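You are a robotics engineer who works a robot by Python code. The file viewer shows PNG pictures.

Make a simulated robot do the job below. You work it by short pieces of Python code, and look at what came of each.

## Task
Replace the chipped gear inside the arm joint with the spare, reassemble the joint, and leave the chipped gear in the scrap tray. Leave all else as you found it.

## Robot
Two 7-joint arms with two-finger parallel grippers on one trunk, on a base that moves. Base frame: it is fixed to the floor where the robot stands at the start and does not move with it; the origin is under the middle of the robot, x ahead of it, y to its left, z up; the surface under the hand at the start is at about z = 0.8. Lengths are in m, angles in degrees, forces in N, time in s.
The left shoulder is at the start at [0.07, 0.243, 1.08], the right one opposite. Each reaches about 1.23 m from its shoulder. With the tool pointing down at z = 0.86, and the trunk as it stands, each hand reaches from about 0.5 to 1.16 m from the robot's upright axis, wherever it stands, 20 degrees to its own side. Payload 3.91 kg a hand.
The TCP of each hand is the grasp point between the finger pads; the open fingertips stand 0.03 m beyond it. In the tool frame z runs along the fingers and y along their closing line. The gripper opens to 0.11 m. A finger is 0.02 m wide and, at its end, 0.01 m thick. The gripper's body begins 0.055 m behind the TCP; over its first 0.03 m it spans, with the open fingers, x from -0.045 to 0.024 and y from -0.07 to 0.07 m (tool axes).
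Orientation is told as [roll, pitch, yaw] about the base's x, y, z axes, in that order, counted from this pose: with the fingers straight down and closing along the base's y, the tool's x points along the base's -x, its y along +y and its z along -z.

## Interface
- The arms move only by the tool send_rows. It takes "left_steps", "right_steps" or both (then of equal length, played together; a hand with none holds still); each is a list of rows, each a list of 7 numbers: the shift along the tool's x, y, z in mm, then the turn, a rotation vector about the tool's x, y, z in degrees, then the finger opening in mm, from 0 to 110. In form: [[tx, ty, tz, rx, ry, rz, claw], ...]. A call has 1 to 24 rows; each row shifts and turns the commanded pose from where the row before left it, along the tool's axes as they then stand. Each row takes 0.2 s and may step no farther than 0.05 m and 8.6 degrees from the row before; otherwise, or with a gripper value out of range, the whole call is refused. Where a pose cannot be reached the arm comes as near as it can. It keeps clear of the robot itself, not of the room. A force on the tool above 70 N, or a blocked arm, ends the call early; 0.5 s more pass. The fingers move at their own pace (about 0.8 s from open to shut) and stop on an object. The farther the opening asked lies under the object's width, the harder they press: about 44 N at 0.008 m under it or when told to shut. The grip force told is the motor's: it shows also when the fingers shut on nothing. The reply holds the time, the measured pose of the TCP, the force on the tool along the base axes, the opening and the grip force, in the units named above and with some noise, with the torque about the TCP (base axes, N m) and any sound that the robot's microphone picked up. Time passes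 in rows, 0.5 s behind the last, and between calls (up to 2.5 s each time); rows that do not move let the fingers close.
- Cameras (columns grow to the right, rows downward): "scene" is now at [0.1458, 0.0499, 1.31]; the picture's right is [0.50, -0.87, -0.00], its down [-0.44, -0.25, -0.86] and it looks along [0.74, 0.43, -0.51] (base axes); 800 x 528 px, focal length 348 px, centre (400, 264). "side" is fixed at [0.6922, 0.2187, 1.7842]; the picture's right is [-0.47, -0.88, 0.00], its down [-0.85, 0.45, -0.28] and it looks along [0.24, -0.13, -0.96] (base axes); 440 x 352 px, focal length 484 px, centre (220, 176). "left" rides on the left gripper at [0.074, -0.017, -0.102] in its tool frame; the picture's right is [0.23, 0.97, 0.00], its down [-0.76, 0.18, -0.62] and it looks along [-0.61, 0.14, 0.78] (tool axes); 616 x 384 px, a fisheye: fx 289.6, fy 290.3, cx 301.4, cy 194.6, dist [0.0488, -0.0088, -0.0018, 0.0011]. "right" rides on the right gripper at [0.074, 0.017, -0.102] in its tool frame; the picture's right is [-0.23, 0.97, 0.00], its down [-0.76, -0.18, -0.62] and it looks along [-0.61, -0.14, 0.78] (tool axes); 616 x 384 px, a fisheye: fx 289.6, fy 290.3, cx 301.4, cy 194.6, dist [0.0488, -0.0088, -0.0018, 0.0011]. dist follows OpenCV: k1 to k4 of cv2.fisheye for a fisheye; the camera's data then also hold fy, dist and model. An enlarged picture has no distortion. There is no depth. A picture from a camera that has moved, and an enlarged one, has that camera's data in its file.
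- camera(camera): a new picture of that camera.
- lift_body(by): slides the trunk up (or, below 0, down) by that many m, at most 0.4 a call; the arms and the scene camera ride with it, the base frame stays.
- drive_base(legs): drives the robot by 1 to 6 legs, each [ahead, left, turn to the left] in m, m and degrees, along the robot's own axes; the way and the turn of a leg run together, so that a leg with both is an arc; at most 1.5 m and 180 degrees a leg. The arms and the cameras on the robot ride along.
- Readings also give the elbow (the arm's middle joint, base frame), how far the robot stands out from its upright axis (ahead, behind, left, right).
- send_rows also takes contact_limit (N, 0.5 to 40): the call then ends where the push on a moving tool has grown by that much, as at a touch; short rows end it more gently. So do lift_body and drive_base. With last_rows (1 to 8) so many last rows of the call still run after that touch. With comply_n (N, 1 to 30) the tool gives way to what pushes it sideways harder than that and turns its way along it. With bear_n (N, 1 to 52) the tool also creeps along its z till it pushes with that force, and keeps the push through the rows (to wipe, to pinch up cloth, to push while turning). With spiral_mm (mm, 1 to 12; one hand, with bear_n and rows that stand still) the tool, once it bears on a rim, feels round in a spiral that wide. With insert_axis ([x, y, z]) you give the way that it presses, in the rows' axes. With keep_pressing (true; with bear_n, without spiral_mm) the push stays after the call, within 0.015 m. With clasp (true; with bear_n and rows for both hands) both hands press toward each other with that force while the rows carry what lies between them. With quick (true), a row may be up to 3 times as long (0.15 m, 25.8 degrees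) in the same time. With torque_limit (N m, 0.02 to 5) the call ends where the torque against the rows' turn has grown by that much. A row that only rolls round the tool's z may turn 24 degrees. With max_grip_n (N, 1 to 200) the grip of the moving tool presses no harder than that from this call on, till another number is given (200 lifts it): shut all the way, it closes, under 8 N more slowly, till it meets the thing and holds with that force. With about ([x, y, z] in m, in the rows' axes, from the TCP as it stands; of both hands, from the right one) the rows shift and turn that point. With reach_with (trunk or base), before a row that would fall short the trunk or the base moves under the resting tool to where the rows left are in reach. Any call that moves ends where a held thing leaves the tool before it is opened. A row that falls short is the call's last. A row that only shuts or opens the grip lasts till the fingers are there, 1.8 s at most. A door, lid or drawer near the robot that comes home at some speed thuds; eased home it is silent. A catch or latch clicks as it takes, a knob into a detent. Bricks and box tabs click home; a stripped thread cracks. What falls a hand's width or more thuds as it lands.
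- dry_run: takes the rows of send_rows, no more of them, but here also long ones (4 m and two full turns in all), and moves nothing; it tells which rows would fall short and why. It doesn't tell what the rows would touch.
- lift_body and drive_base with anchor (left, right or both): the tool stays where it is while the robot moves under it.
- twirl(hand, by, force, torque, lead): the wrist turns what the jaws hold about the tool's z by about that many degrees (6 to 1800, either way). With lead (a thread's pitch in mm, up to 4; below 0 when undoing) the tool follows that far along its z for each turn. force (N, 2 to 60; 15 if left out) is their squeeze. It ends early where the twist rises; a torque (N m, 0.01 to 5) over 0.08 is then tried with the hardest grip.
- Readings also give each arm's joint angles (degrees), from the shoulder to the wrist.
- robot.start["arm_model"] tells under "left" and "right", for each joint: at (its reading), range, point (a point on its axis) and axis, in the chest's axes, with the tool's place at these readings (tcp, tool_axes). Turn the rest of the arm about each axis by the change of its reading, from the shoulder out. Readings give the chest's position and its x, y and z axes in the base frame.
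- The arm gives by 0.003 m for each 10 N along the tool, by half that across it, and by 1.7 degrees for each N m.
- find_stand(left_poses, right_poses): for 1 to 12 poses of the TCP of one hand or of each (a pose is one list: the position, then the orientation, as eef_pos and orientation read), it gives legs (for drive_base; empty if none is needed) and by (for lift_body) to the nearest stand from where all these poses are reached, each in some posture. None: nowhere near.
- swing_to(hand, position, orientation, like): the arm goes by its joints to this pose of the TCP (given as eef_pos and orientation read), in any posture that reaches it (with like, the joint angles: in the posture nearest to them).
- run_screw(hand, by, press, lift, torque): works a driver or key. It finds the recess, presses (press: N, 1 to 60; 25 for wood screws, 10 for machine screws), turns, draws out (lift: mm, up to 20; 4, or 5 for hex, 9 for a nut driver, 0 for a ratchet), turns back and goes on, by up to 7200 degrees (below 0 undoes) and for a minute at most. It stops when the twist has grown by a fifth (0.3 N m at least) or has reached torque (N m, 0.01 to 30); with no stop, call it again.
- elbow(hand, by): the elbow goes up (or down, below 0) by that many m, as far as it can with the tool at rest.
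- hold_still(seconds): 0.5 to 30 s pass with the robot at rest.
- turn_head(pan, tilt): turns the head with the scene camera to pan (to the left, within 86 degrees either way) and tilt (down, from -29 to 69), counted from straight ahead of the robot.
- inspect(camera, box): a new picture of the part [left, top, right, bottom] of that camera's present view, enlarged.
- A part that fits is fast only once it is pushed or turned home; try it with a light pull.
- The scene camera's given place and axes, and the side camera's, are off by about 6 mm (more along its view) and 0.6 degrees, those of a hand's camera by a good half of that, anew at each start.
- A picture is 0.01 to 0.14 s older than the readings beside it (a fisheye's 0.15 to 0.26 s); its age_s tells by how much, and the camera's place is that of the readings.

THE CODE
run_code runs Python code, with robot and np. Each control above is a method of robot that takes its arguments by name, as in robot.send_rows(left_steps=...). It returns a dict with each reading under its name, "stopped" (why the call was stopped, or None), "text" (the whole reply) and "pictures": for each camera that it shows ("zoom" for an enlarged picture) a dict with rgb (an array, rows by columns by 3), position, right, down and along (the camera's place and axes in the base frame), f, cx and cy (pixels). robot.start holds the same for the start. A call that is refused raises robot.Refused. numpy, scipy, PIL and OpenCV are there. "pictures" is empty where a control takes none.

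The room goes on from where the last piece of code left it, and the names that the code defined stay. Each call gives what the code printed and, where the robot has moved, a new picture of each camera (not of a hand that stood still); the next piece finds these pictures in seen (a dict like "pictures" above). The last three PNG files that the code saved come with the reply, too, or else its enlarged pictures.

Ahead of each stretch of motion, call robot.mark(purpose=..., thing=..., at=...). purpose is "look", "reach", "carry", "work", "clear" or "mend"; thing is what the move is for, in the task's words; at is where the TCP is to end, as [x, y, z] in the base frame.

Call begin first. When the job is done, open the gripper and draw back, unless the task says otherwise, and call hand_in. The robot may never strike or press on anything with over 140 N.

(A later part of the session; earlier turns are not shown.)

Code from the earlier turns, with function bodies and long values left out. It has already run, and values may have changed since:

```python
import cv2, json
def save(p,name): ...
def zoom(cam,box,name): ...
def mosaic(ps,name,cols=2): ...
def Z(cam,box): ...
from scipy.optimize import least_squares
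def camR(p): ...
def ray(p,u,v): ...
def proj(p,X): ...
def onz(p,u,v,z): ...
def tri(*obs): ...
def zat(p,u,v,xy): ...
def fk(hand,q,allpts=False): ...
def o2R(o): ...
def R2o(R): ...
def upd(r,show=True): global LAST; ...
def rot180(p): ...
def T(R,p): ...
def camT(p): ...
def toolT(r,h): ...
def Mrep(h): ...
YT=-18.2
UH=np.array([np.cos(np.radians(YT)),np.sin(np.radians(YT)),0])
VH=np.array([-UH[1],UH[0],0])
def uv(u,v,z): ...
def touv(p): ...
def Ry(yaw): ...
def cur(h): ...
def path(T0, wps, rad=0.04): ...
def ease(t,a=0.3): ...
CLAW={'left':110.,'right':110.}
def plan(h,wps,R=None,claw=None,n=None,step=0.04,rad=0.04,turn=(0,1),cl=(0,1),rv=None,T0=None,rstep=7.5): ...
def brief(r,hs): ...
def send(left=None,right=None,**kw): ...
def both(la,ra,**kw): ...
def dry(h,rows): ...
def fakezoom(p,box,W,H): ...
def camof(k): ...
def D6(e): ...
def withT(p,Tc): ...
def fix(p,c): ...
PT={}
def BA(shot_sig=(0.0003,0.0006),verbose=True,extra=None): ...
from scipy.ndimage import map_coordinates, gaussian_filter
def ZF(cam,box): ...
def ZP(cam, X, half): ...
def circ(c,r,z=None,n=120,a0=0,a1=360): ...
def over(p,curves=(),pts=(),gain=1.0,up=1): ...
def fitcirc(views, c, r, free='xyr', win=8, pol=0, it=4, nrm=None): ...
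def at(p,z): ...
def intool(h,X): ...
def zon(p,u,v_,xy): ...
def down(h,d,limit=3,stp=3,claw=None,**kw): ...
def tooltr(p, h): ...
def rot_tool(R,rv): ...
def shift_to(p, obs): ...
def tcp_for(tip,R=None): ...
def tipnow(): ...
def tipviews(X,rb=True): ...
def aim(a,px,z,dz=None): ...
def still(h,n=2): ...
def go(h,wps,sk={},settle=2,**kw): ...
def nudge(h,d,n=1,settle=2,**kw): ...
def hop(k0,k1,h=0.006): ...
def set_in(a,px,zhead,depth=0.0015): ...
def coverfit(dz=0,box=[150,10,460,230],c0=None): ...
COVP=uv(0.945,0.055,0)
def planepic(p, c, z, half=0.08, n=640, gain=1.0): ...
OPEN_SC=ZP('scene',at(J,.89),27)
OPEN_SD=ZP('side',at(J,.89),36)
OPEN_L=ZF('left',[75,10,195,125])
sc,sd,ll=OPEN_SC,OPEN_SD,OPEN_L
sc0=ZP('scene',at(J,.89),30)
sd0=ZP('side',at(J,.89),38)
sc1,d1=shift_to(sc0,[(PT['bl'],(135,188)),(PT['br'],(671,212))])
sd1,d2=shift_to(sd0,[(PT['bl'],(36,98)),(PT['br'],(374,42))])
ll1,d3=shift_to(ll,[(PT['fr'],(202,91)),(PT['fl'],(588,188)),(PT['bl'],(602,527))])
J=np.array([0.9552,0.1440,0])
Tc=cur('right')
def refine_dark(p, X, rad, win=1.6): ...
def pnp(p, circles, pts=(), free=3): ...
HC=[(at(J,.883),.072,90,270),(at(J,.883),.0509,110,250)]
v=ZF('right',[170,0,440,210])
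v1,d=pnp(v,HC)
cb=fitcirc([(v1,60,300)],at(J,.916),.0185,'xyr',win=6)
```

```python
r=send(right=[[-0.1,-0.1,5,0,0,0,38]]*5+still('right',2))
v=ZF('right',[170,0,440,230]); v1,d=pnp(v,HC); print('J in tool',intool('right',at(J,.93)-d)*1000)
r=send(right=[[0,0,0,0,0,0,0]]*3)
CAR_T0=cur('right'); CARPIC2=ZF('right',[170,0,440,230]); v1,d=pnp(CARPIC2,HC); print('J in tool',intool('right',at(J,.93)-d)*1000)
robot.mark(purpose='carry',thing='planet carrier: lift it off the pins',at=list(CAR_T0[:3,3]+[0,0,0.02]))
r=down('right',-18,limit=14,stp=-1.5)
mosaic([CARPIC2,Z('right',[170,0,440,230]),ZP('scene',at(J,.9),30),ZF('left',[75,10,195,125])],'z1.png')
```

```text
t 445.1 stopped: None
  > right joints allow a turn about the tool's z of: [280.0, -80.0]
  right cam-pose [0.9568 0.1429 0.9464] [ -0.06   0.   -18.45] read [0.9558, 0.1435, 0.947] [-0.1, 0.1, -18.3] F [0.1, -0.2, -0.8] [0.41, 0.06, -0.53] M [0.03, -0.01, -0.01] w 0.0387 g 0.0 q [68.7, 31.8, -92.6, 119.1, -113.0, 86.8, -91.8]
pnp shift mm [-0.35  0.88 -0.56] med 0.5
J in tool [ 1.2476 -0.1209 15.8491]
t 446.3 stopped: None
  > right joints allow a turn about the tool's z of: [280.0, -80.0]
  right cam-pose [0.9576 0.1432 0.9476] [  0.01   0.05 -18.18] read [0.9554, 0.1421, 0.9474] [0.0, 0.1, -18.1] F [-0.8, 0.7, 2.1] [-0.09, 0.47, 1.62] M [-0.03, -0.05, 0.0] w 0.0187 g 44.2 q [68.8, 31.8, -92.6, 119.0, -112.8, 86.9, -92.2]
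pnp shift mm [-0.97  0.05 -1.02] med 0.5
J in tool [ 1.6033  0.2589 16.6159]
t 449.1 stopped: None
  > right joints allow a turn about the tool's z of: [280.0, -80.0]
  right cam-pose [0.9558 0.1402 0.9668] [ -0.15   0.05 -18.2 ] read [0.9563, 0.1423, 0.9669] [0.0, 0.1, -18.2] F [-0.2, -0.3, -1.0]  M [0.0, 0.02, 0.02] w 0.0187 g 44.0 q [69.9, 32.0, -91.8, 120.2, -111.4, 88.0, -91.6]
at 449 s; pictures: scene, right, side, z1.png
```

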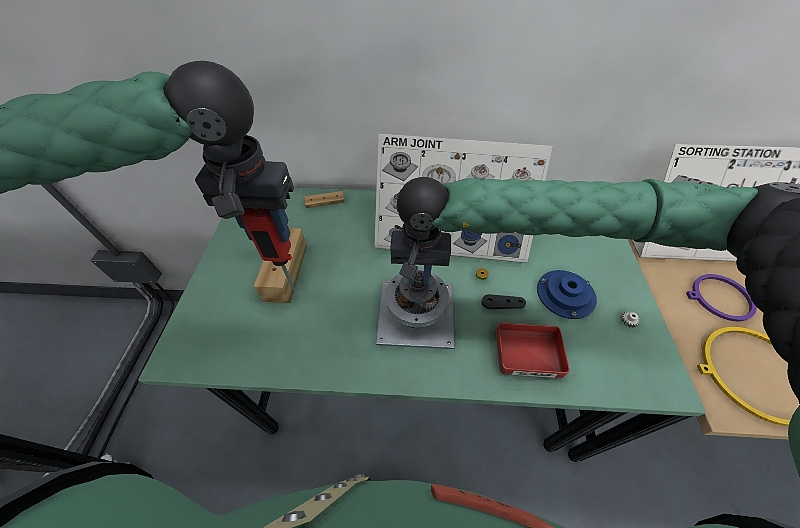

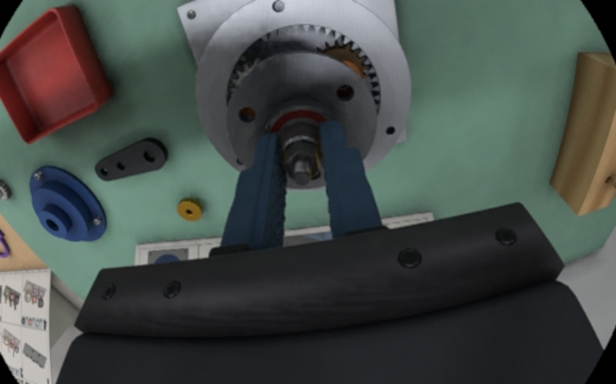

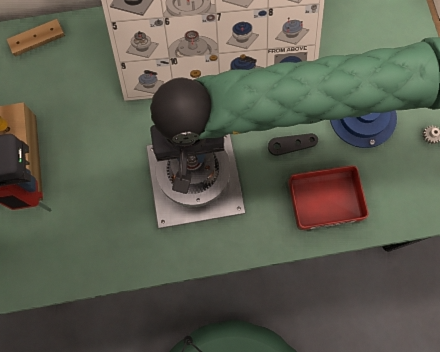

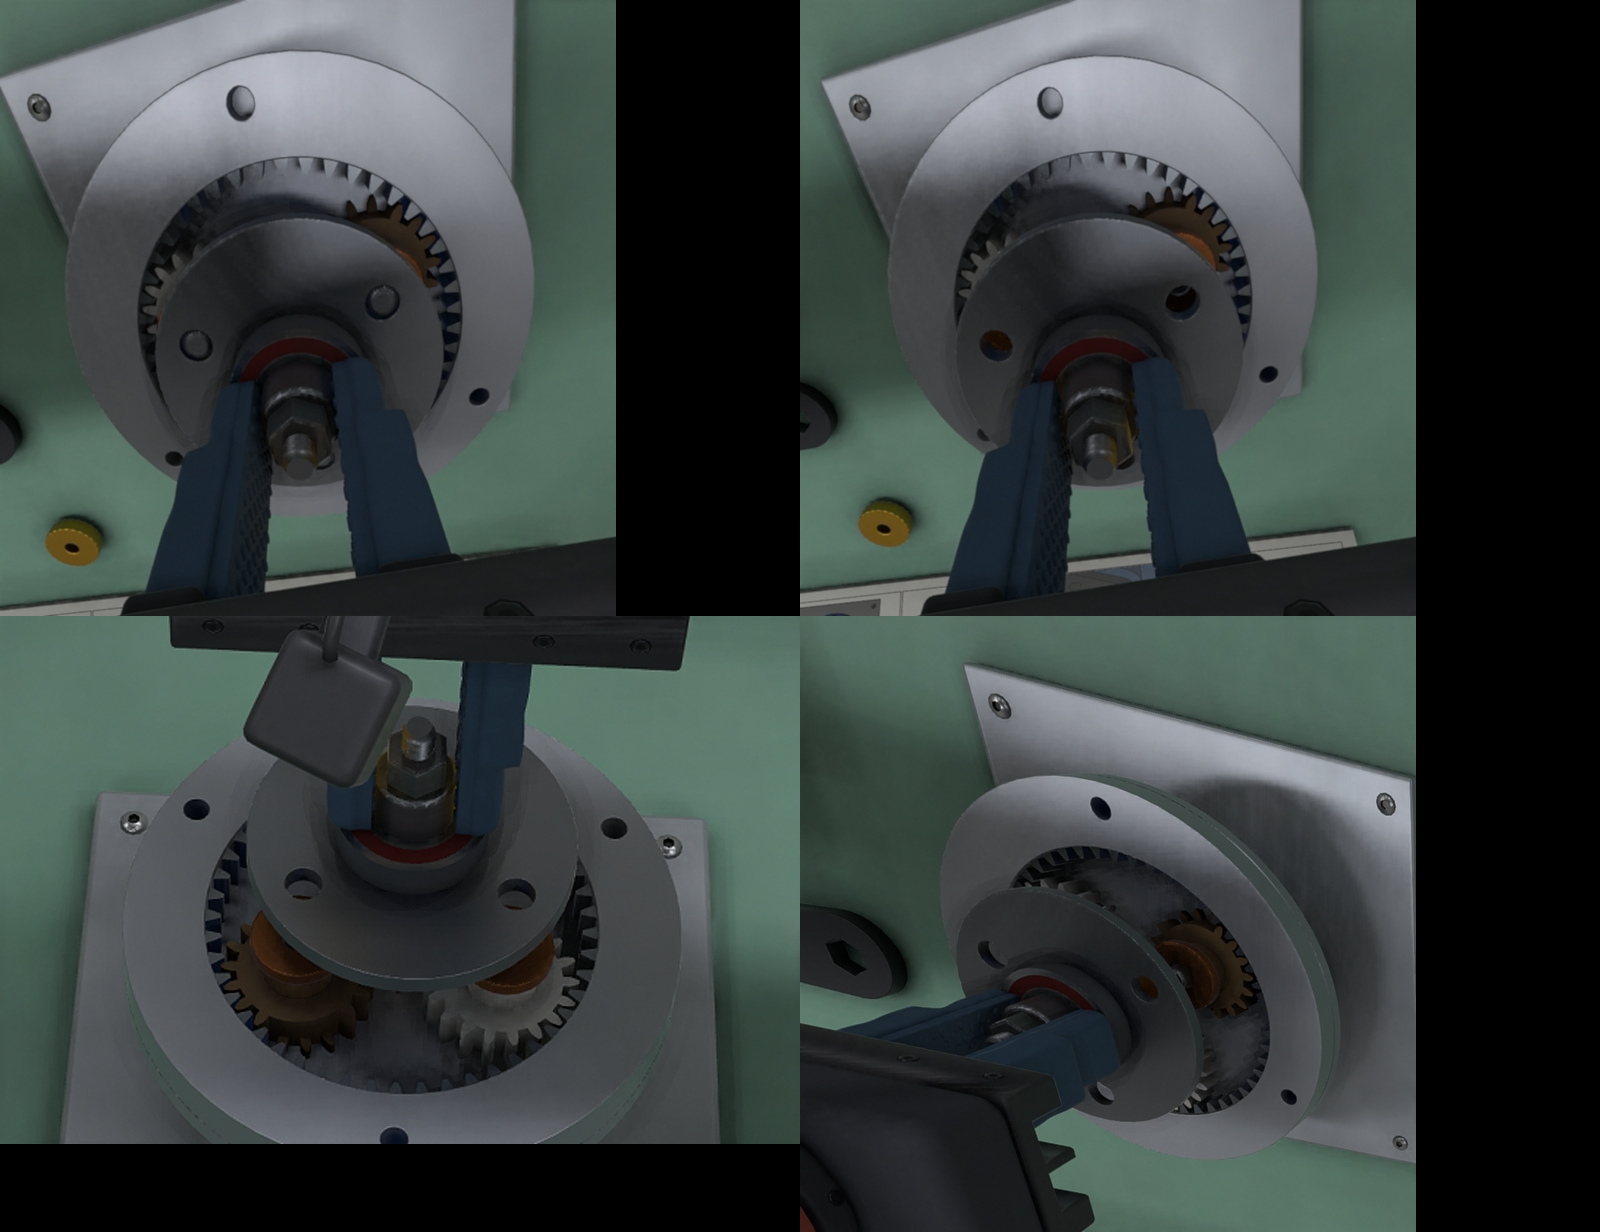

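```python
CARP=uv(0.785,0.005,0)
robot.mark(purpose='carry',thing='planet carrier: set it on the bench',at=list(at(CARP,0.85)))
Tc=cur('right')
r=go('right',[at(Tc[:3,3],0.98),at(CARP,0.98),at(CARP,0.862)],R=Ry(YT),rad=[0.01,0.06],step=0.035,settle=0)
r=down('right',18,limit=4,stp=1.5)
CAR_T=cur('right')
sc=ZP('scene',at(J,.885),22); sd=ZP('side',at(J,.885),30); ll=ZF('left',[92,30,165,110])
mosaic([sc,sd,ll,Z('right',[170,0,440,230])],'z1.png')
```

```text
t 454.4 stopped: None
  > right joints allow a turn about the tool's z of: [300.0, -40.0]
  right cam-pose [ 0.7453 -0.2378  0.8575] [  0.1    0.09 -18.23] read [0.7452, -0.2382, 0.8587] [0.1, 0.1, -18.2] F [0.3, -0.2, -2.1]  M [0.0, -0.03, 0.0] w 0.0187 g 43.5 q [62.5, 77.8, -99.4, 124.8, -117.8, 64.5, -126.5]
t 456.6 stopped: stopped in row 9 (right hand): the force on the tool changed by as much as was asked; the commanded pose now lies on the row's line, as far along as the tool got
  > right joints allow a turn about the tool's z of: [300.0, -40.0]
  > stopped in row 9 (right hand): the force on the tool changed by as much as was asked; the commanded pose now lies on the row's line, as far along as the tool got
  right cam-pose [ 0.7475 -0.2383  0.8491] [ -0.06   0.14 -18.25] read [0.7463, -0.2378, 0.8495] [0.0, 0.2, -18.1] F [-1.0, -0.2, -2.5]  M [0.02, 0.02, -0.01] w 0.0187 g 43.8 q [61.8, 77.1, -99.5, 123.9, -118.3, 64.0, -126.4]
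at 457 s; pictures: scene, right, side, z1.png
```

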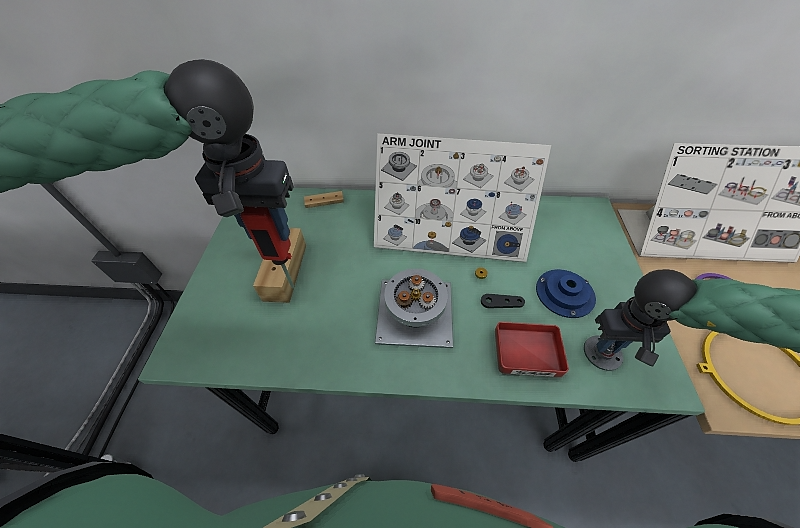

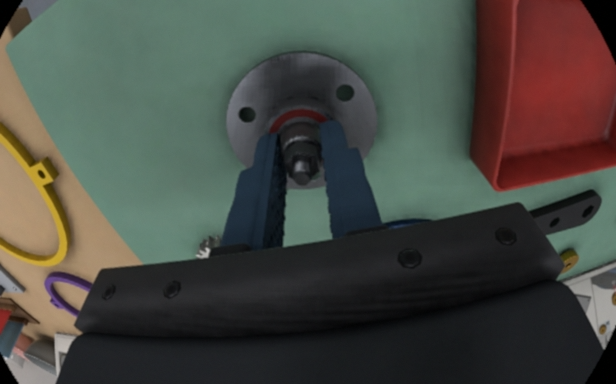

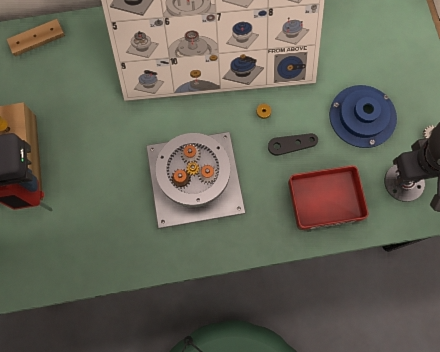

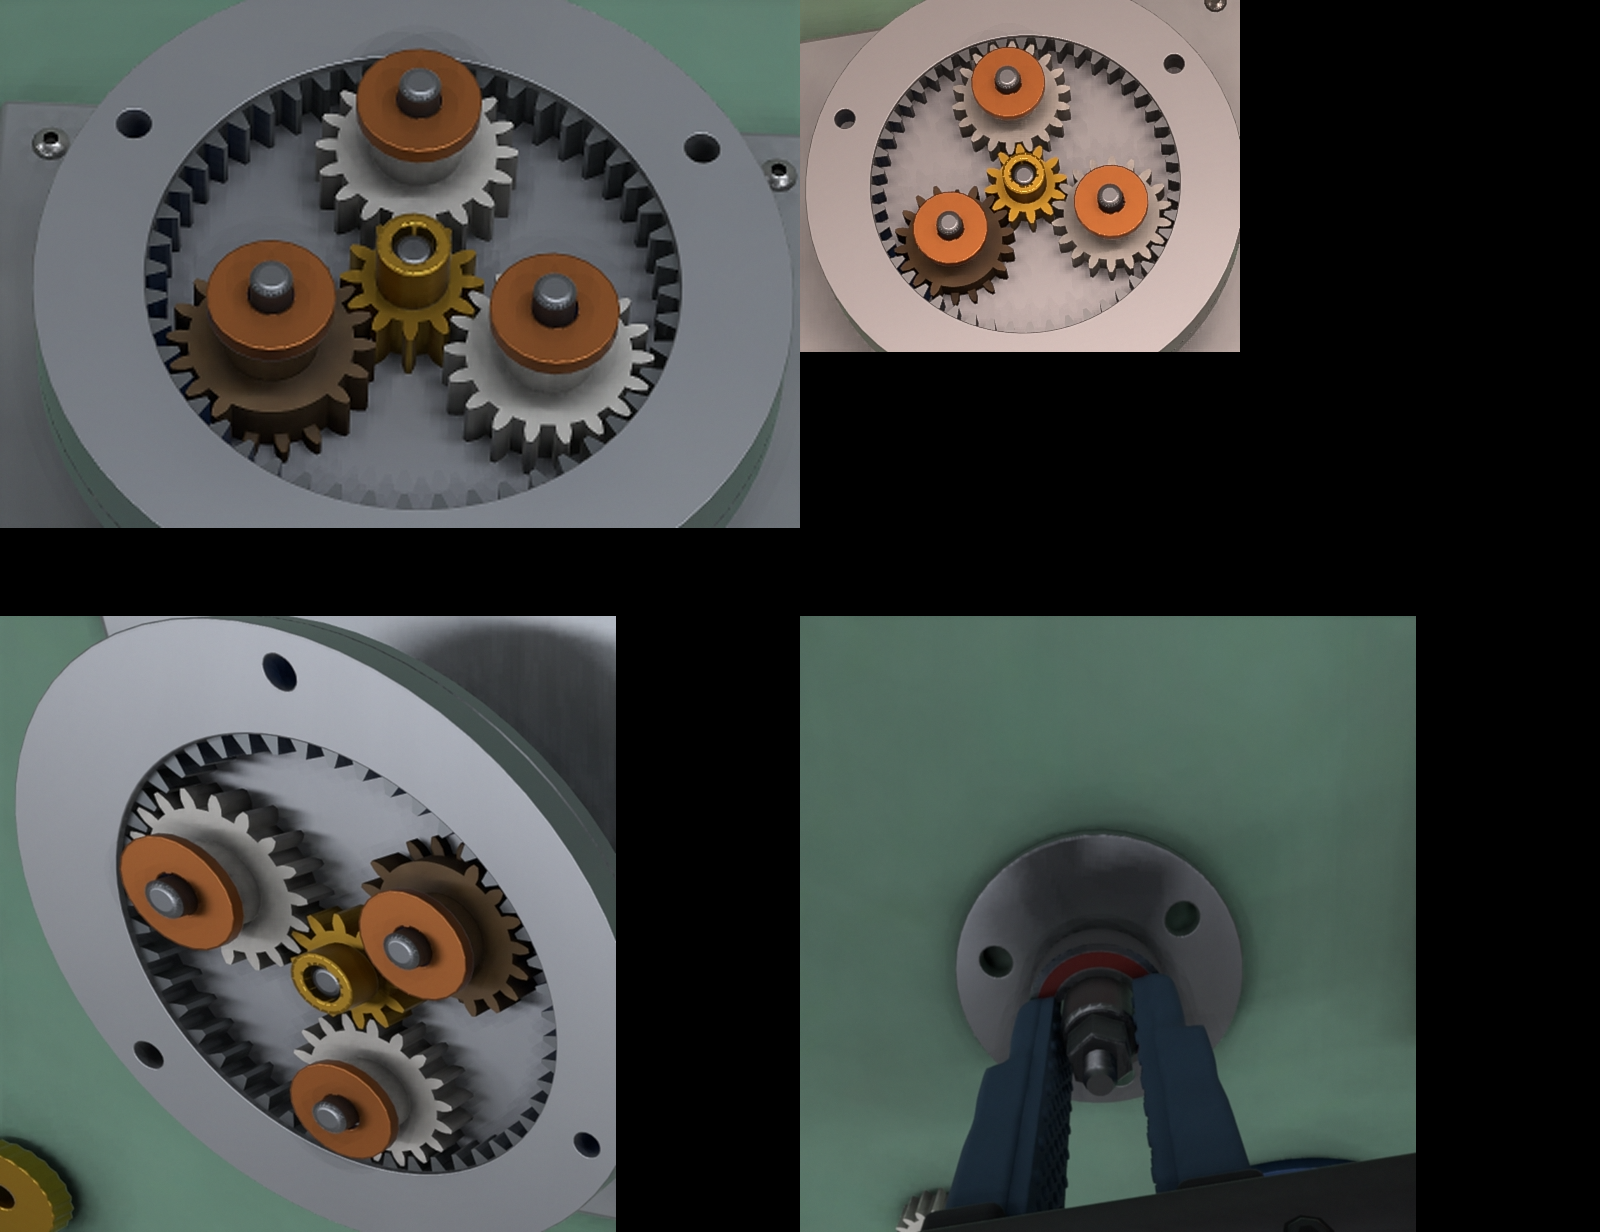

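```python
HOLE={'F':at(J-0.064*UH,.883),'L':at(J+0.032*UH+0.0554*VH,.883),'R':at(J+0.032*UH-0.0554*VH,.883)}
sc1,d1=shift_to(sc,[(HOLE['L'],(134,124)),(HOLE['R'],(702,148))])
sd1,d2=shift_to(sd,[(HOLE['L'],(45,118)),(HOLE['R'],(374,63))])
ll1,d3=shift_to(ll,[(HOLE['F'],(280,55)),(HOLE['R'],(148,438)),(HOLE['L'],(587,528))])
print(d1,d2,d3)
for k,(p1,p2,p3) in dict(pinFL=((271,277),(148,222),(403,335)),pinFR=((556,291),(310,196),(164,285)),pinB=((420,83),(208,77),(330,499)),sunpin=((414,249),(225,175),(327,366)),sunhub=((413,244),(223,174),(322,366))).items():
    X,e=tri((sc1,*p1),(sd1,*p2),(ll1,*p3)); print(k,X,touv(X-J)*1000,e); PT[k+'_o']=X
PIN=at(J-0.015*UH+0.02598*VH,0)
print('washer top',fitcirc([(sc1,-90,90),(sd1,-90,120),(ll1,-140,40)],at(PIN,.897),.012,'xyzr',win=6))
PFR=at(J-0.015*UH-0.02598*VH,0)
print('washer FR top',fitcirc([(sc1,-90,90),(sd1,-90,120),(ll1,-140,40)],at(PFR,.897),.012,'xyzr',win=6))
GS=(sc1,sd1,ll1)
ims=[planepic(p,J,.8825,.055,780,1.4) for p in (sc1,sd1)]
ov=[over(p,[circ(PIN,.012,.897,60),circ(PIN,.012,.894,60),circ(PIN,.009,.882,60),circ(PFR,.009,.882,60),circ(PFR,.020,.882,60)],gain=1.4) for p in (sc1,ll1)]
mosaic(ims+ov,'z1.png')
```

```text
[0.0006 0.0004 0.0004] [ 0.0002  0.0004 -0.    ] [-0.0004  0.0007 -0.0004]
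pinFL [0.9492 0.1733 0.9023] [-14.8679  25.9681 902.2796] [0.4, 0.1, 0.4]
pinFR [0.9331 0.1235 0.9024] [-14.6394 -26.361  902.3553] [0.1, 0.4, 0.3]
pinB [0.9839 0.1345 0.9022] [ 30.2004  -0.0449 902.1984] [0.6, 0.2, 0.5]
sunpin [0.9554 0.1436 0.8908] [  0.2878  -0.3027 890.8398] [0.3, 0.4, 0.2]
sunhub [0.955  0.1442 0.8934] [ -0.2495   0.0813 893.4306] [0.3, 0.1, 0.2]
washer top (array([0.949 , 0.1732, 0.8976]), np.float64(0.01166880752605358), 0.5128170978102556)
washer FR top (array([0.933 , 0.1233, 0.8969]), np.float64(0.011877993839099281), 0.2572288912309018)
at 457 s; pictures: z1.png
```

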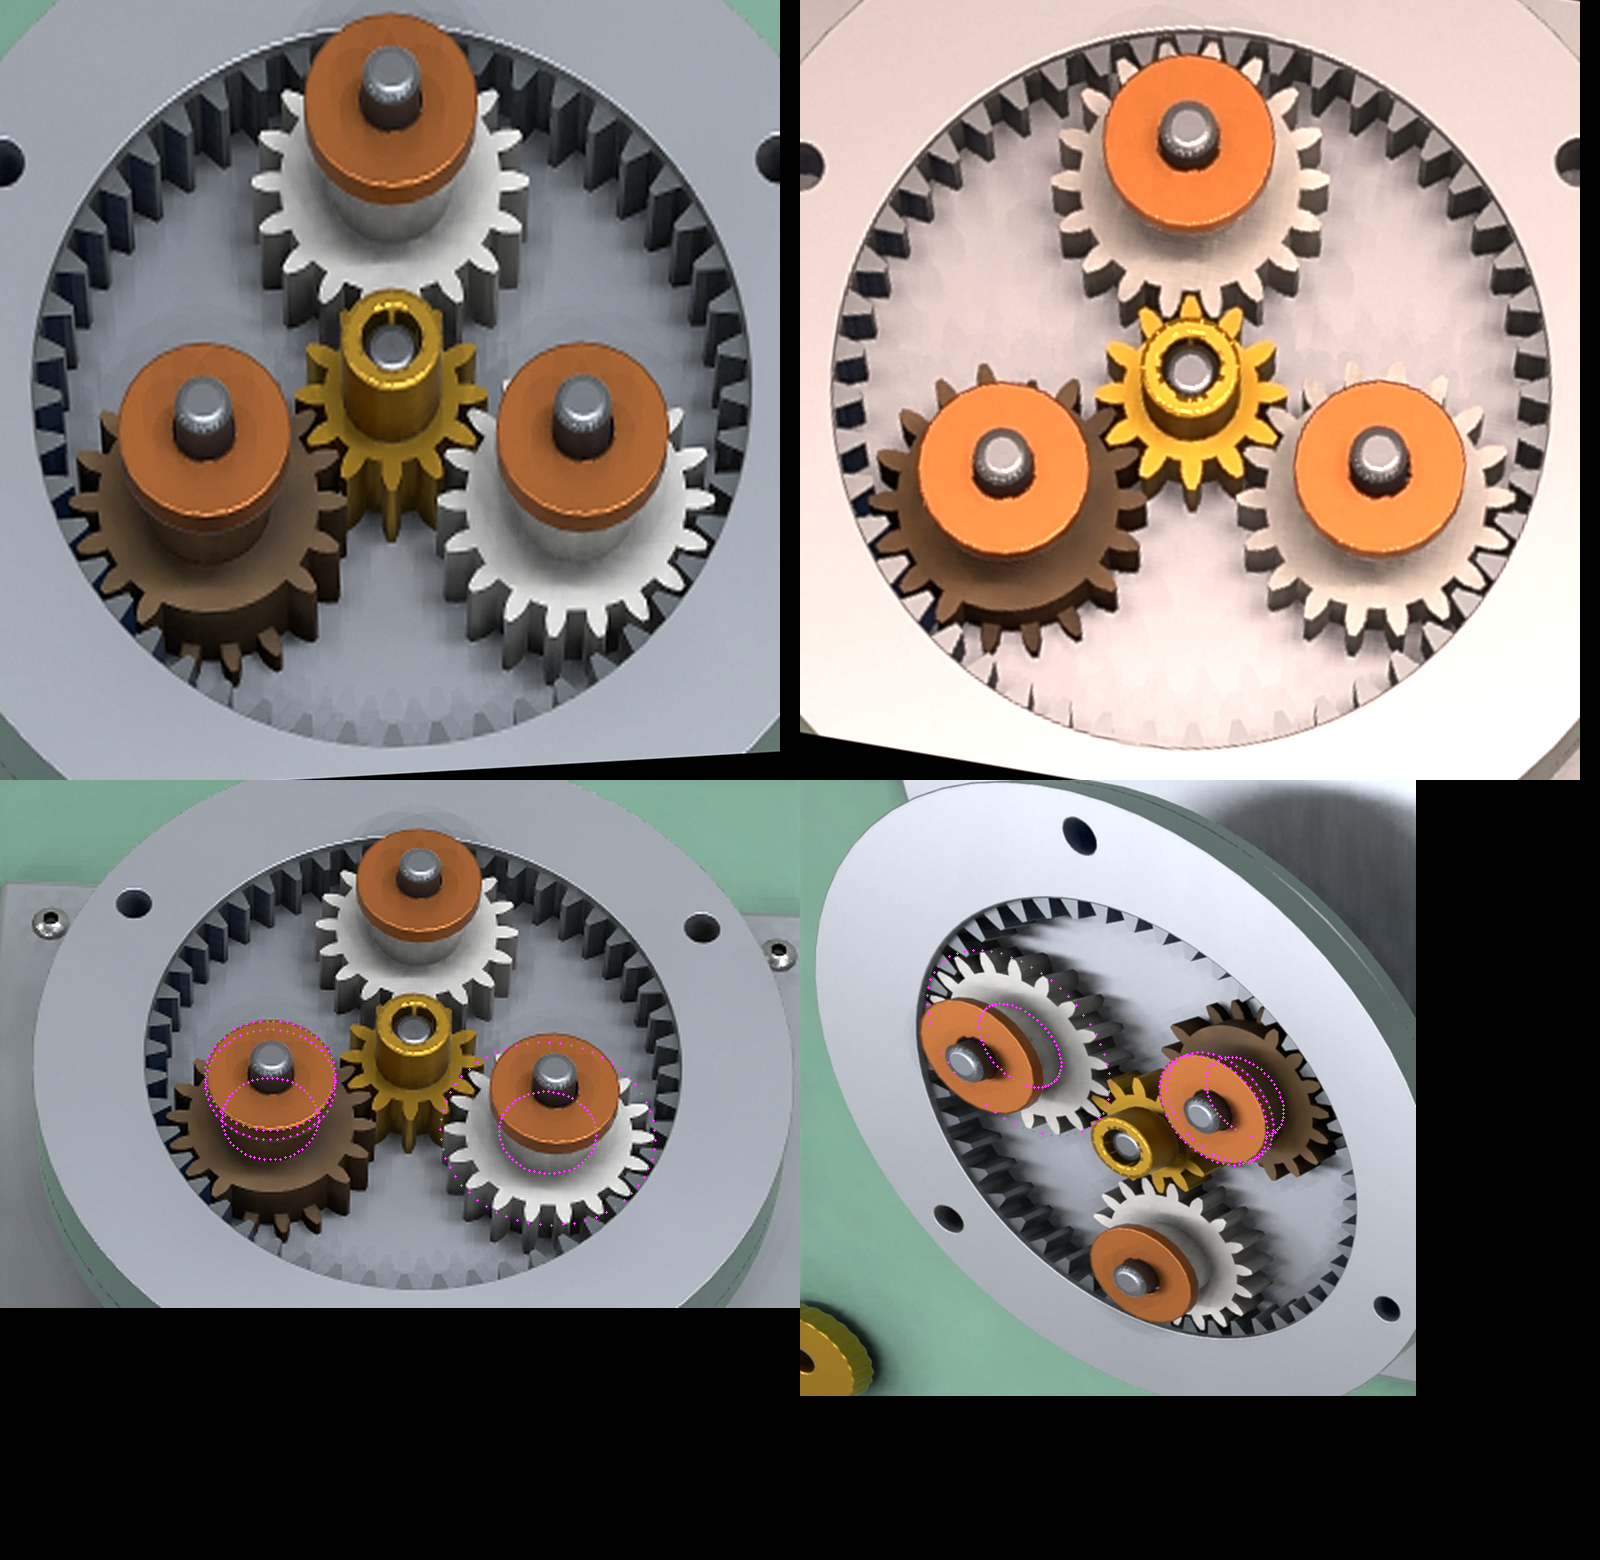

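```python
robot.mark(purpose='clear',thing='planet carrier',at=list(at(CARP,0.92)))
r=send(right=[[0,0,0,0,0,0,34]])
RG=Ry(YT-60)
robot.mark(purpose='reach',thing='washer on the chipped gear',at=list(at(PIN,0.923)))
Tc=cur('right')
r=go('right',[at(Tc[:3,3],0.975),at(PIN,0.975),at(PIN,0.938)],R=RG,rad=[0.05,0.025],turn=(0.2,0.85),settle=3)
HC=[(at(J,.883),.072,40,200),(at(J,.883),.0509,50,190)]
def look(box=[170,0,440,230],hc=None):
    v=ZF('right',box); v1,d=pnp(v,HC if hc is None else hc); return v1,d
v1,d=look()
z=ZF('right',[245,70,365,190]); z=withT(z,T(camR(z),z['position']+d))
w=fitcirc([(z,0,360)],at(PIN,.897),.012,'xyr',win=8); print('washer',w,intool('right',w[0]-d)*1000,'pin',intool('right',at(PIN,.897)-d)*1000)
mosaic([over(v1,[circ(*h[:2]) for h in HC]),over(z,[circ(PIN,.012,.897,60),circ(PIN,.003,.9023,30)],gain=1.3)],'z1.png')
```

```text
t 457.2 stopped: None
  > right joints allow a turn about the tool's z of: [300.0, -40.0]
  right cam-pose [ 0.7474 -0.2385  0.8507] [  0.08   0.18 -18.24] read [0.7469, -0.2386, 0.8503] [0.1, 0.2, -18.1] F [-0.1, 0.0, 0.4] [-0.1, 0.26, -0.74] M [0.02, 0.02, -0.03] w 0.0337 g 0.2 q [61.9, 77.1, -99.5, 123.9, -118.1, 64.0, -126.4]
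t 464.1 stopped: None
  > right joints allow a turn about the tool's z of: [220.0, -150.0]
  right cam-pose [0.9486 0.1742 0.9357] [  0.15   0.04 -78.11] read [0.9476, 0.174, 0.9361] [0.0, 0.0, -78.1] F [0.1, -0.9, -0.2] [-0.04, 0.04, -0.02] M [0.01, 0.0, 0.0] w 0.0337 g 0.1 q [64.3, 29.0, -89.7, 119.1, -116.0, 90.1, -30.6]
pnp shift mm [ 0.62  0.54 -0.97] med 0.26
washer (array([0.9489, 0.1733, 0.897 ]), np.float64(0.012036668814727586), 0.26041979219583944) [-1.3499 -0.6636 37.7289] pin [-1.354  -0.4929 37.7293]
at 464 s; pictures: scene, right, side, z1.png
```

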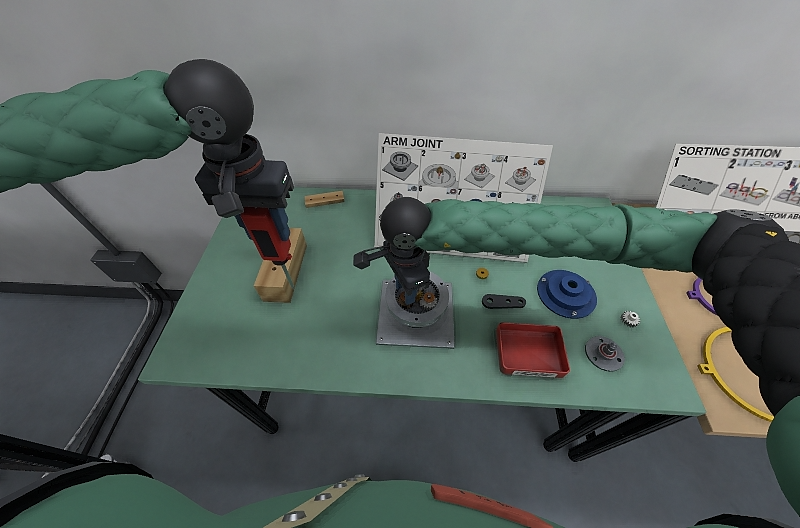

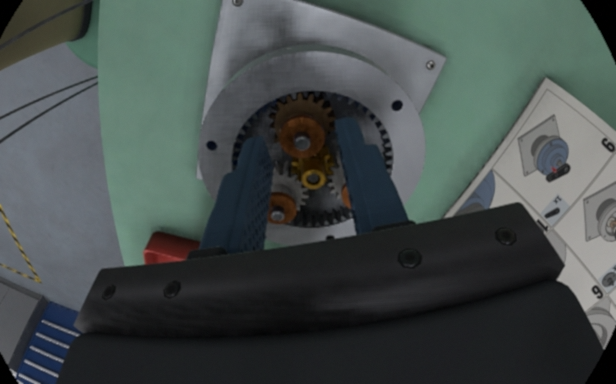

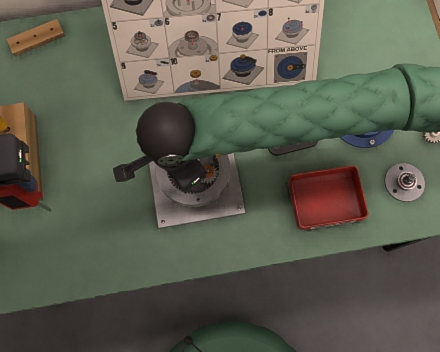

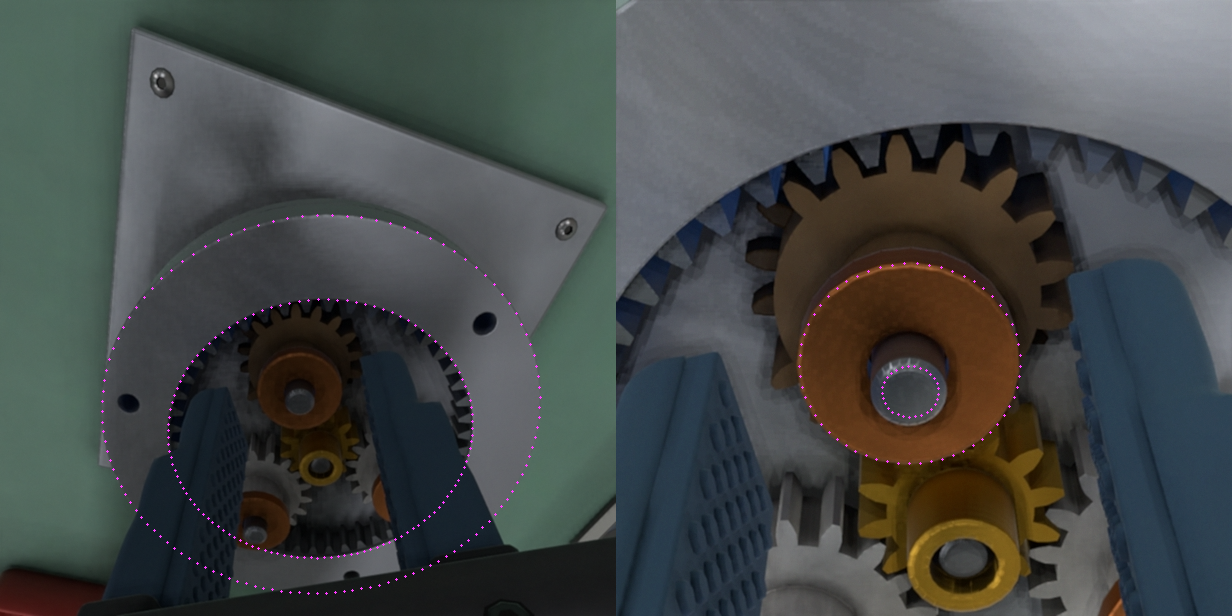

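```python
def tmove(h,d,n=1,settle=2,claw=None,rz=0,**kw):
    if claw is not None: CLAW[h]=claw
    return send(**{h:[[float(d[0]/n),float(d[1]/n),float(d[2]/n),0,0,float(rz/n),CLAW[h]]]*n+still(h,settle)},**kw)
def lookz(box=[245,70,365,190],hc=None):
    v1,d=look(hc=hc); z=ZF('right',box); z=withT(z,T(camR(z),z['position']+d)); return z,d
r=tmove('right',[-1.3,-0.6,13.3],n=3,settle=2)
z,d=lookz(); p=intool('right',at(PIN,.897)-d)*1000; print('pin in tool',p)
if np.hypot(p[0],p[1])<2.0 and 22.5<p[2]<26:
    r=send(right=[[0,0,0,0,0,0,0]]*3,max_grip_n=20)
    WPIC=Z('right',[245,90,365,210])
    robot.mark(purpose='carry',thing='washer: lift it off the pin',at=list(at(PIN,0.94)))
    r=down('right',-15,limit=8,stp=-1.5)
    mosaic([z,WPIC,Z('right',[245,90,365,210]),ZF('left',[92,30,165,110])],'z1.png')
```

```text
t 465.3 stopped: None
  > right joints allow a turn about the tool's z of: [220.0, -150.0]
  right cam-pose [0.9492 0.1733 0.9217] [  0.14   0.01 -78.1 ] read [0.9479, 0.1746, 0.9238] [0.0, 0.0, -78.1] F [0.8, -0.7, 0.1] [-0.29, 0.02, 0.2] M [-0.03, 0.01, 0.01] w 0.0337 g 0.0 q [63.6, 29.1, -90.3, 118.5, -117.0, 89.4, -30.9]
pnp shift mm [-1.55  1.3   0.43] med 0.47
pin in tool [-1.458   1.1056 25.1767]
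t 466.9 stopped: None
  > right joints allow a turn about the tool's z of: [220.0, -150.0]
  right cam-pose [0.9495 0.1731 0.922 ] [  0.28  -0.11 -78.17] read [0.9482, 0.1745, 0.924] [0.2, -0.1, -78.2] F [4.1, 0.5, -0.2] [1.07, 0.43, 0.4] M [0.02, -0.07, 0.01] w 0.0217 g 20.0 q [63.7, 29.1, -90.3, 118.6, -117.2, 89.4, -30.8]
t 469.4 stopped: None
  > right joints allow a turn about the tool's z of: [220.0, -150.0]
  right cam-pose [0.9474 0.1729 0.9386] [  0.06  -0.14 -78.22] read [0.9457, 0.1736, 0.9385] [-0.1, -0.1, -78.1] F [-0.2, -0.8, -1.1]  M [0.02, 0.0, -0.01] w 0.0217 g 19.8 q [64.5, 29.1, -89.6, 119.4, -115.9, 90.4, -30.4]
at 469 s; pictures: scene, right, side, z1.png
```

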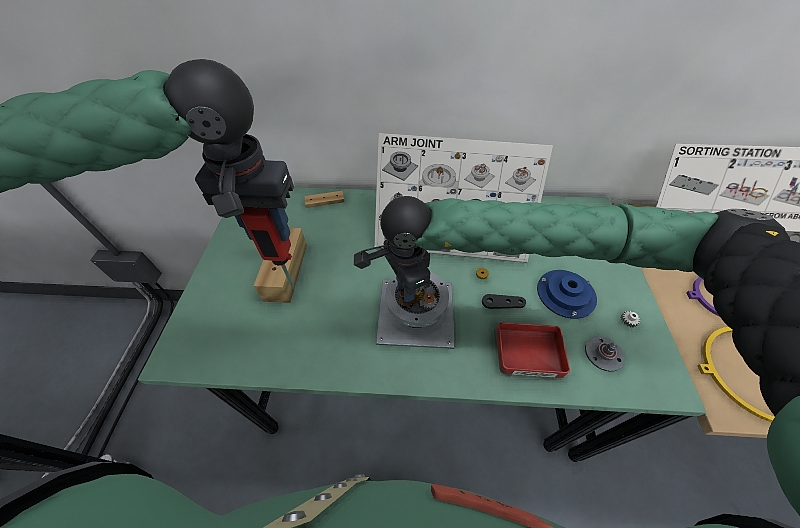

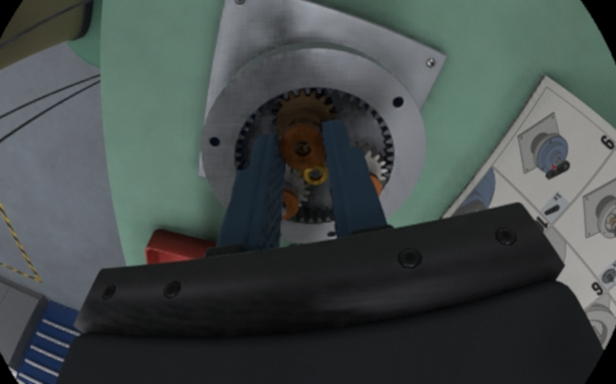

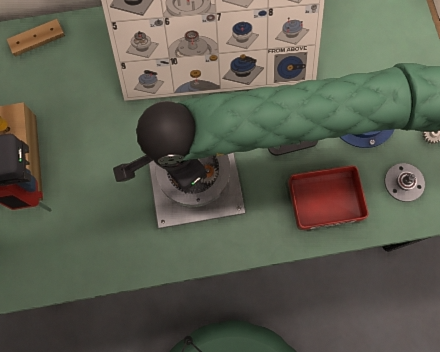

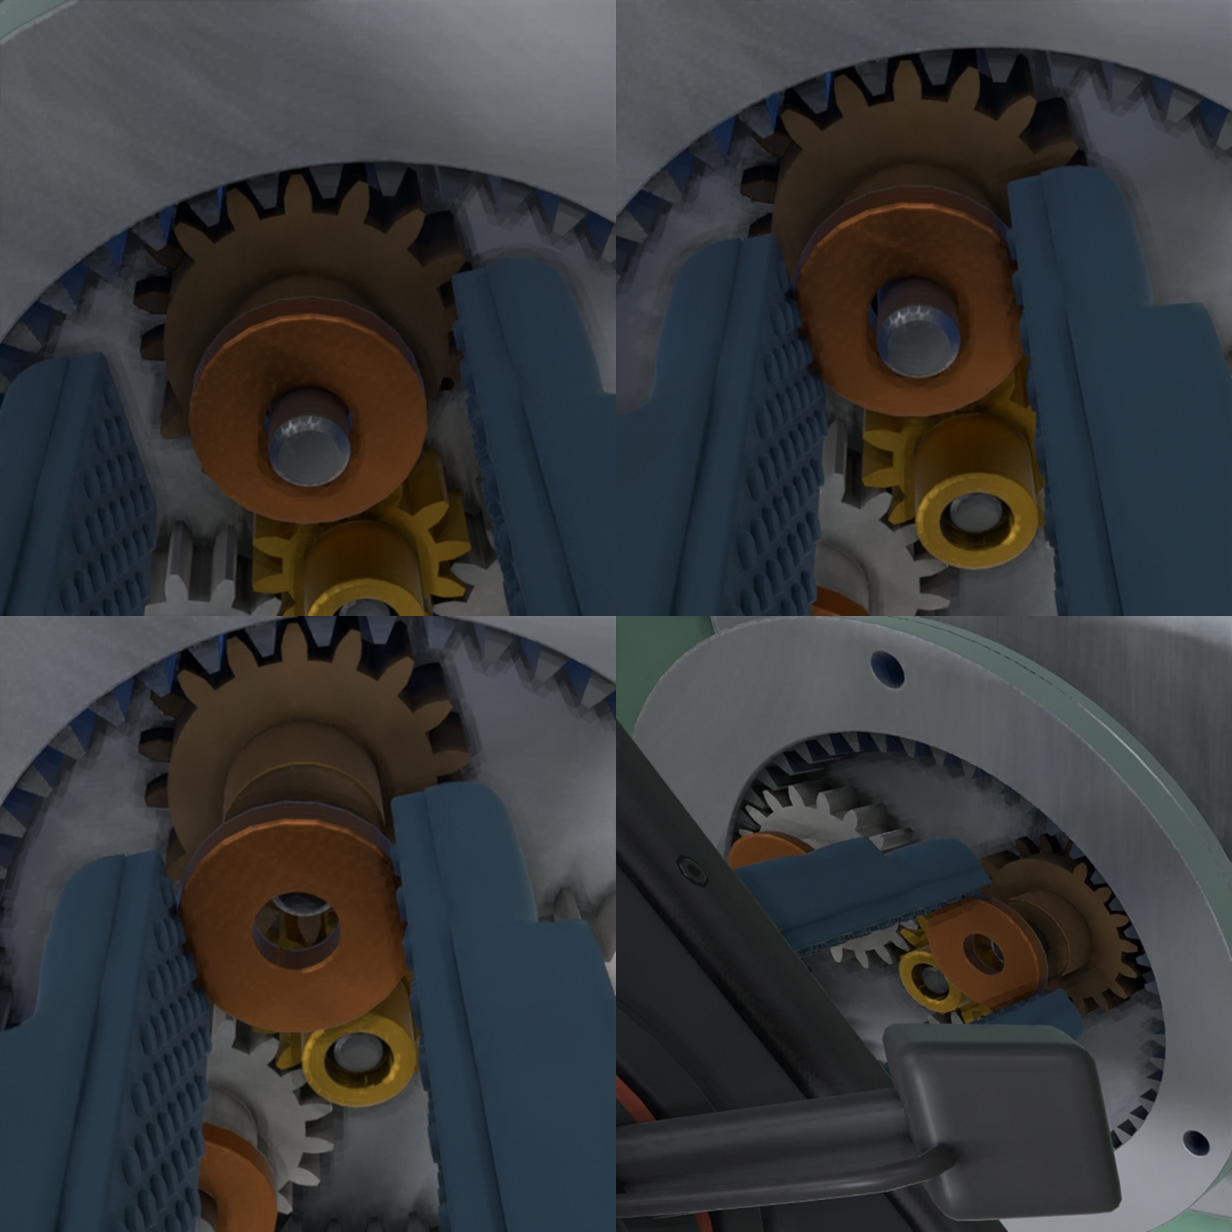

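```python
WP=uv(0.79,0.295,0)
robot.mark(purpose='carry',thing='washer: set it on the bench',at=list(at(WP,0.83)))
Tc=cur('right')
r=go('right',[at(Tc[:3,3],0.955),at(WP,0.955),at(WP,0.841)],R=RG,rad=[0.008,0.04],step=0.03,settle=0)
r=down('right',16,limit=3,stp=1.5)
W_T=cur('right'); WPIC2=Z('right',[245,90,365,210])
robot.mark(purpose='clear',thing='washer',at=list(at(WP,0.90)))
r=send(right=[[0,0,0,0,0,0,33]])
mosaic([WPIC2,Z('right',[245,90,365,210])],'z1.png')
```

```text
t 472.6 stopped: None
  > right joints allow a turn about the tool's z of: [250.0, -150.0]
  right cam-pose [0.8437 0.0341 0.841 ] [  0.12  -0.14 -78.21] read [0.8428, 0.0344, 0.8419] [0.0, -0.2, -78.1] F [0.0, -0.9, -0.6]  M [0.0, -0.01, 0.02] w 0.0217 g 20.5 q [56.5, 47.5, -94.4, 125.6, -126.3, 80.4, -38.4]
t 475.0 stopped: stopped in row 9 (right hand): the force on the tool changed by as much as was asked; the commanded pose now lies on the row's line, as far along as the tool got
  > right joints allow a turn about the tool's z of: [260.0, -160.0]
  > stopped in row 9 (right hand): the force on the tool changed by as much as was asked; the commanded pose now lies on the row's line, as far along as the tool got
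  right cam-pose [0.8431 0.0323 0.8293] [  0.04  -0.07 -78.18] read [0.8411, 0.0333, 0.831] [0.0, -0.1, -78.1] F [0.3, 0.6, 0.0]  M [0.0, 0.02, -0.05] w 0.0217 g 20.5 q [55.8, 47.5, -94.7, 124.8, -127.1, 79.6, -38.7]
t 475.5 stopped: None
  > right joints allow a turn about the tool's z of: [260.0, -160.0]
  right cam-pose [0.8431 0.032  0.8293] [ -0.02  -0.07 -78.19] read [0.8411, 0.033, 0.831] [-0.1, 0.0, -78.1] F [-0.3, 0.3, 1.1] [0.09, -0.15, 0.29] M [0.01, 0.01, 0.03] w 0.0324 g 0.0 q [55.8, 47.5, -94.7, 124.8, -127.0, 79.7, -38.7]
at 476 s; pictures: scene, right, side, z1.png
```

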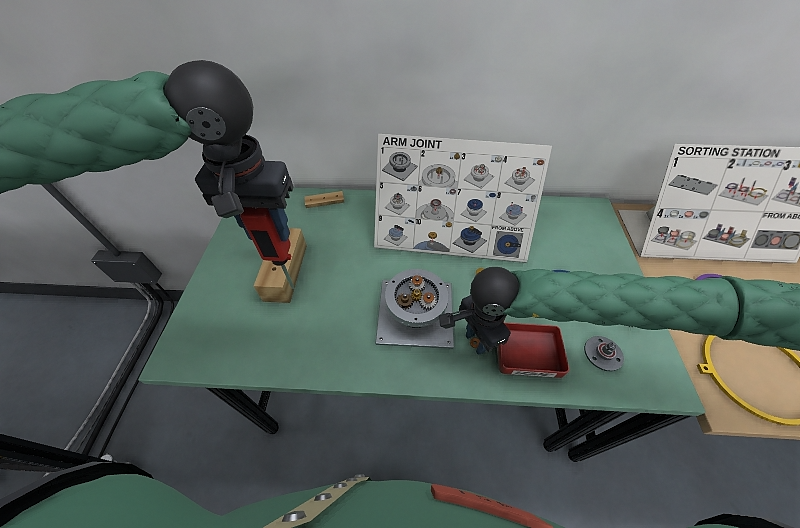

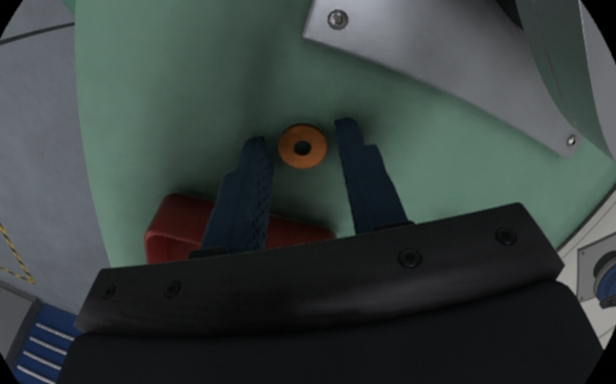

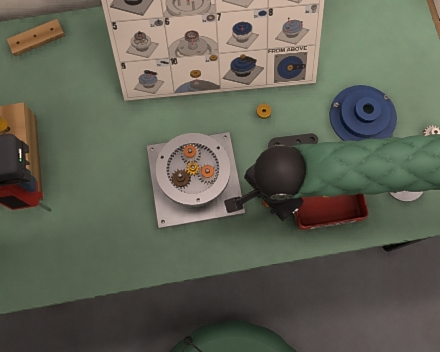

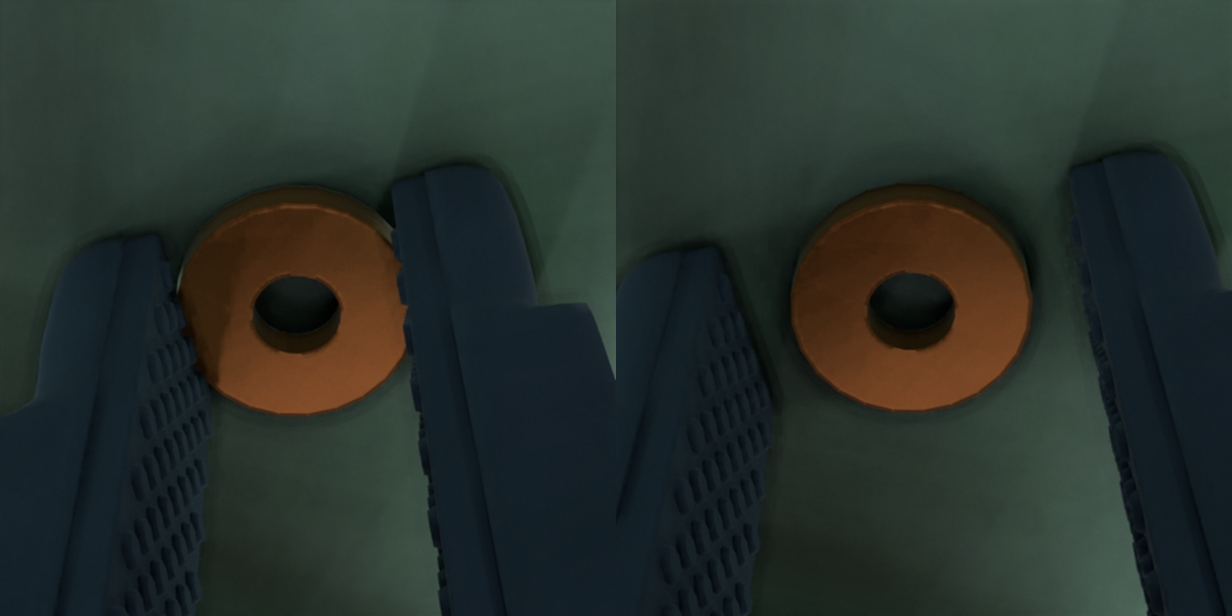

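```python
WREL=ZF('right',[245,90,365,210])
pt=tooltr(Z('right',[245,90,365,210]),'right')
robot.mark(purpose='reach',thing='chipped gear',at=list(at(PIN,0.914)))
Tc=cur('right')
r=go('right',[at(Tc[:3,3],0.958),at(PIN,0.958),at(PIN,0.926)],R=RG,claw=29,cl=(0.3,0.6),rad=[0.04,0.02],step=0.03,settle=3)
z,d=lookz(); p=intool('right',at(PIN,.894)-d)*1000; print('hub top in tool',p)
print(fitcirc([(z,0,360)],at(PIN,.894),.009,'xyr',win=6),PIN)
G0=z
mosaic([over(z,[circ(PIN,.009,.894,60),circ(PIN,.009,.882,60),circ(PIN,.02,.882,60)],gain=1.4),planepic(z,PIN,.882,.03,616,1.6)],'z1.png')
```

```text
t 479.3 stopped: None
  > right joints allow a turn about the tool's z of: [220.0, -150.0]
  right cam-pose [0.9466 0.1737 0.9272] [ -0.06  -0.09 -78.21] read [0.946, 0.1742, 0.9274] [0.0, -0.1, -78.1] F [-0.1, -0.6, 0.8] [0.16, -0.01, 0.19] M [-0.01, 0.03, -0.01] w 0.0286 g 0.0 q [63.0, 29.0, -89.5, 118.7, -117.3, 90.2, -30.9]
pnp shift mm [ 0.08  1.26 -1.27] med 0.36
hub top in tool [-2.0142  2.0428 31.964 ]
(array([0.949 , 0.1738, 0.894 ]), np.float64(0.008972341625343883), 0.7861910092587228) [0.9491 0.1734 0.    ]
at 479 s; pictures: scene, right, side, z1.png
```

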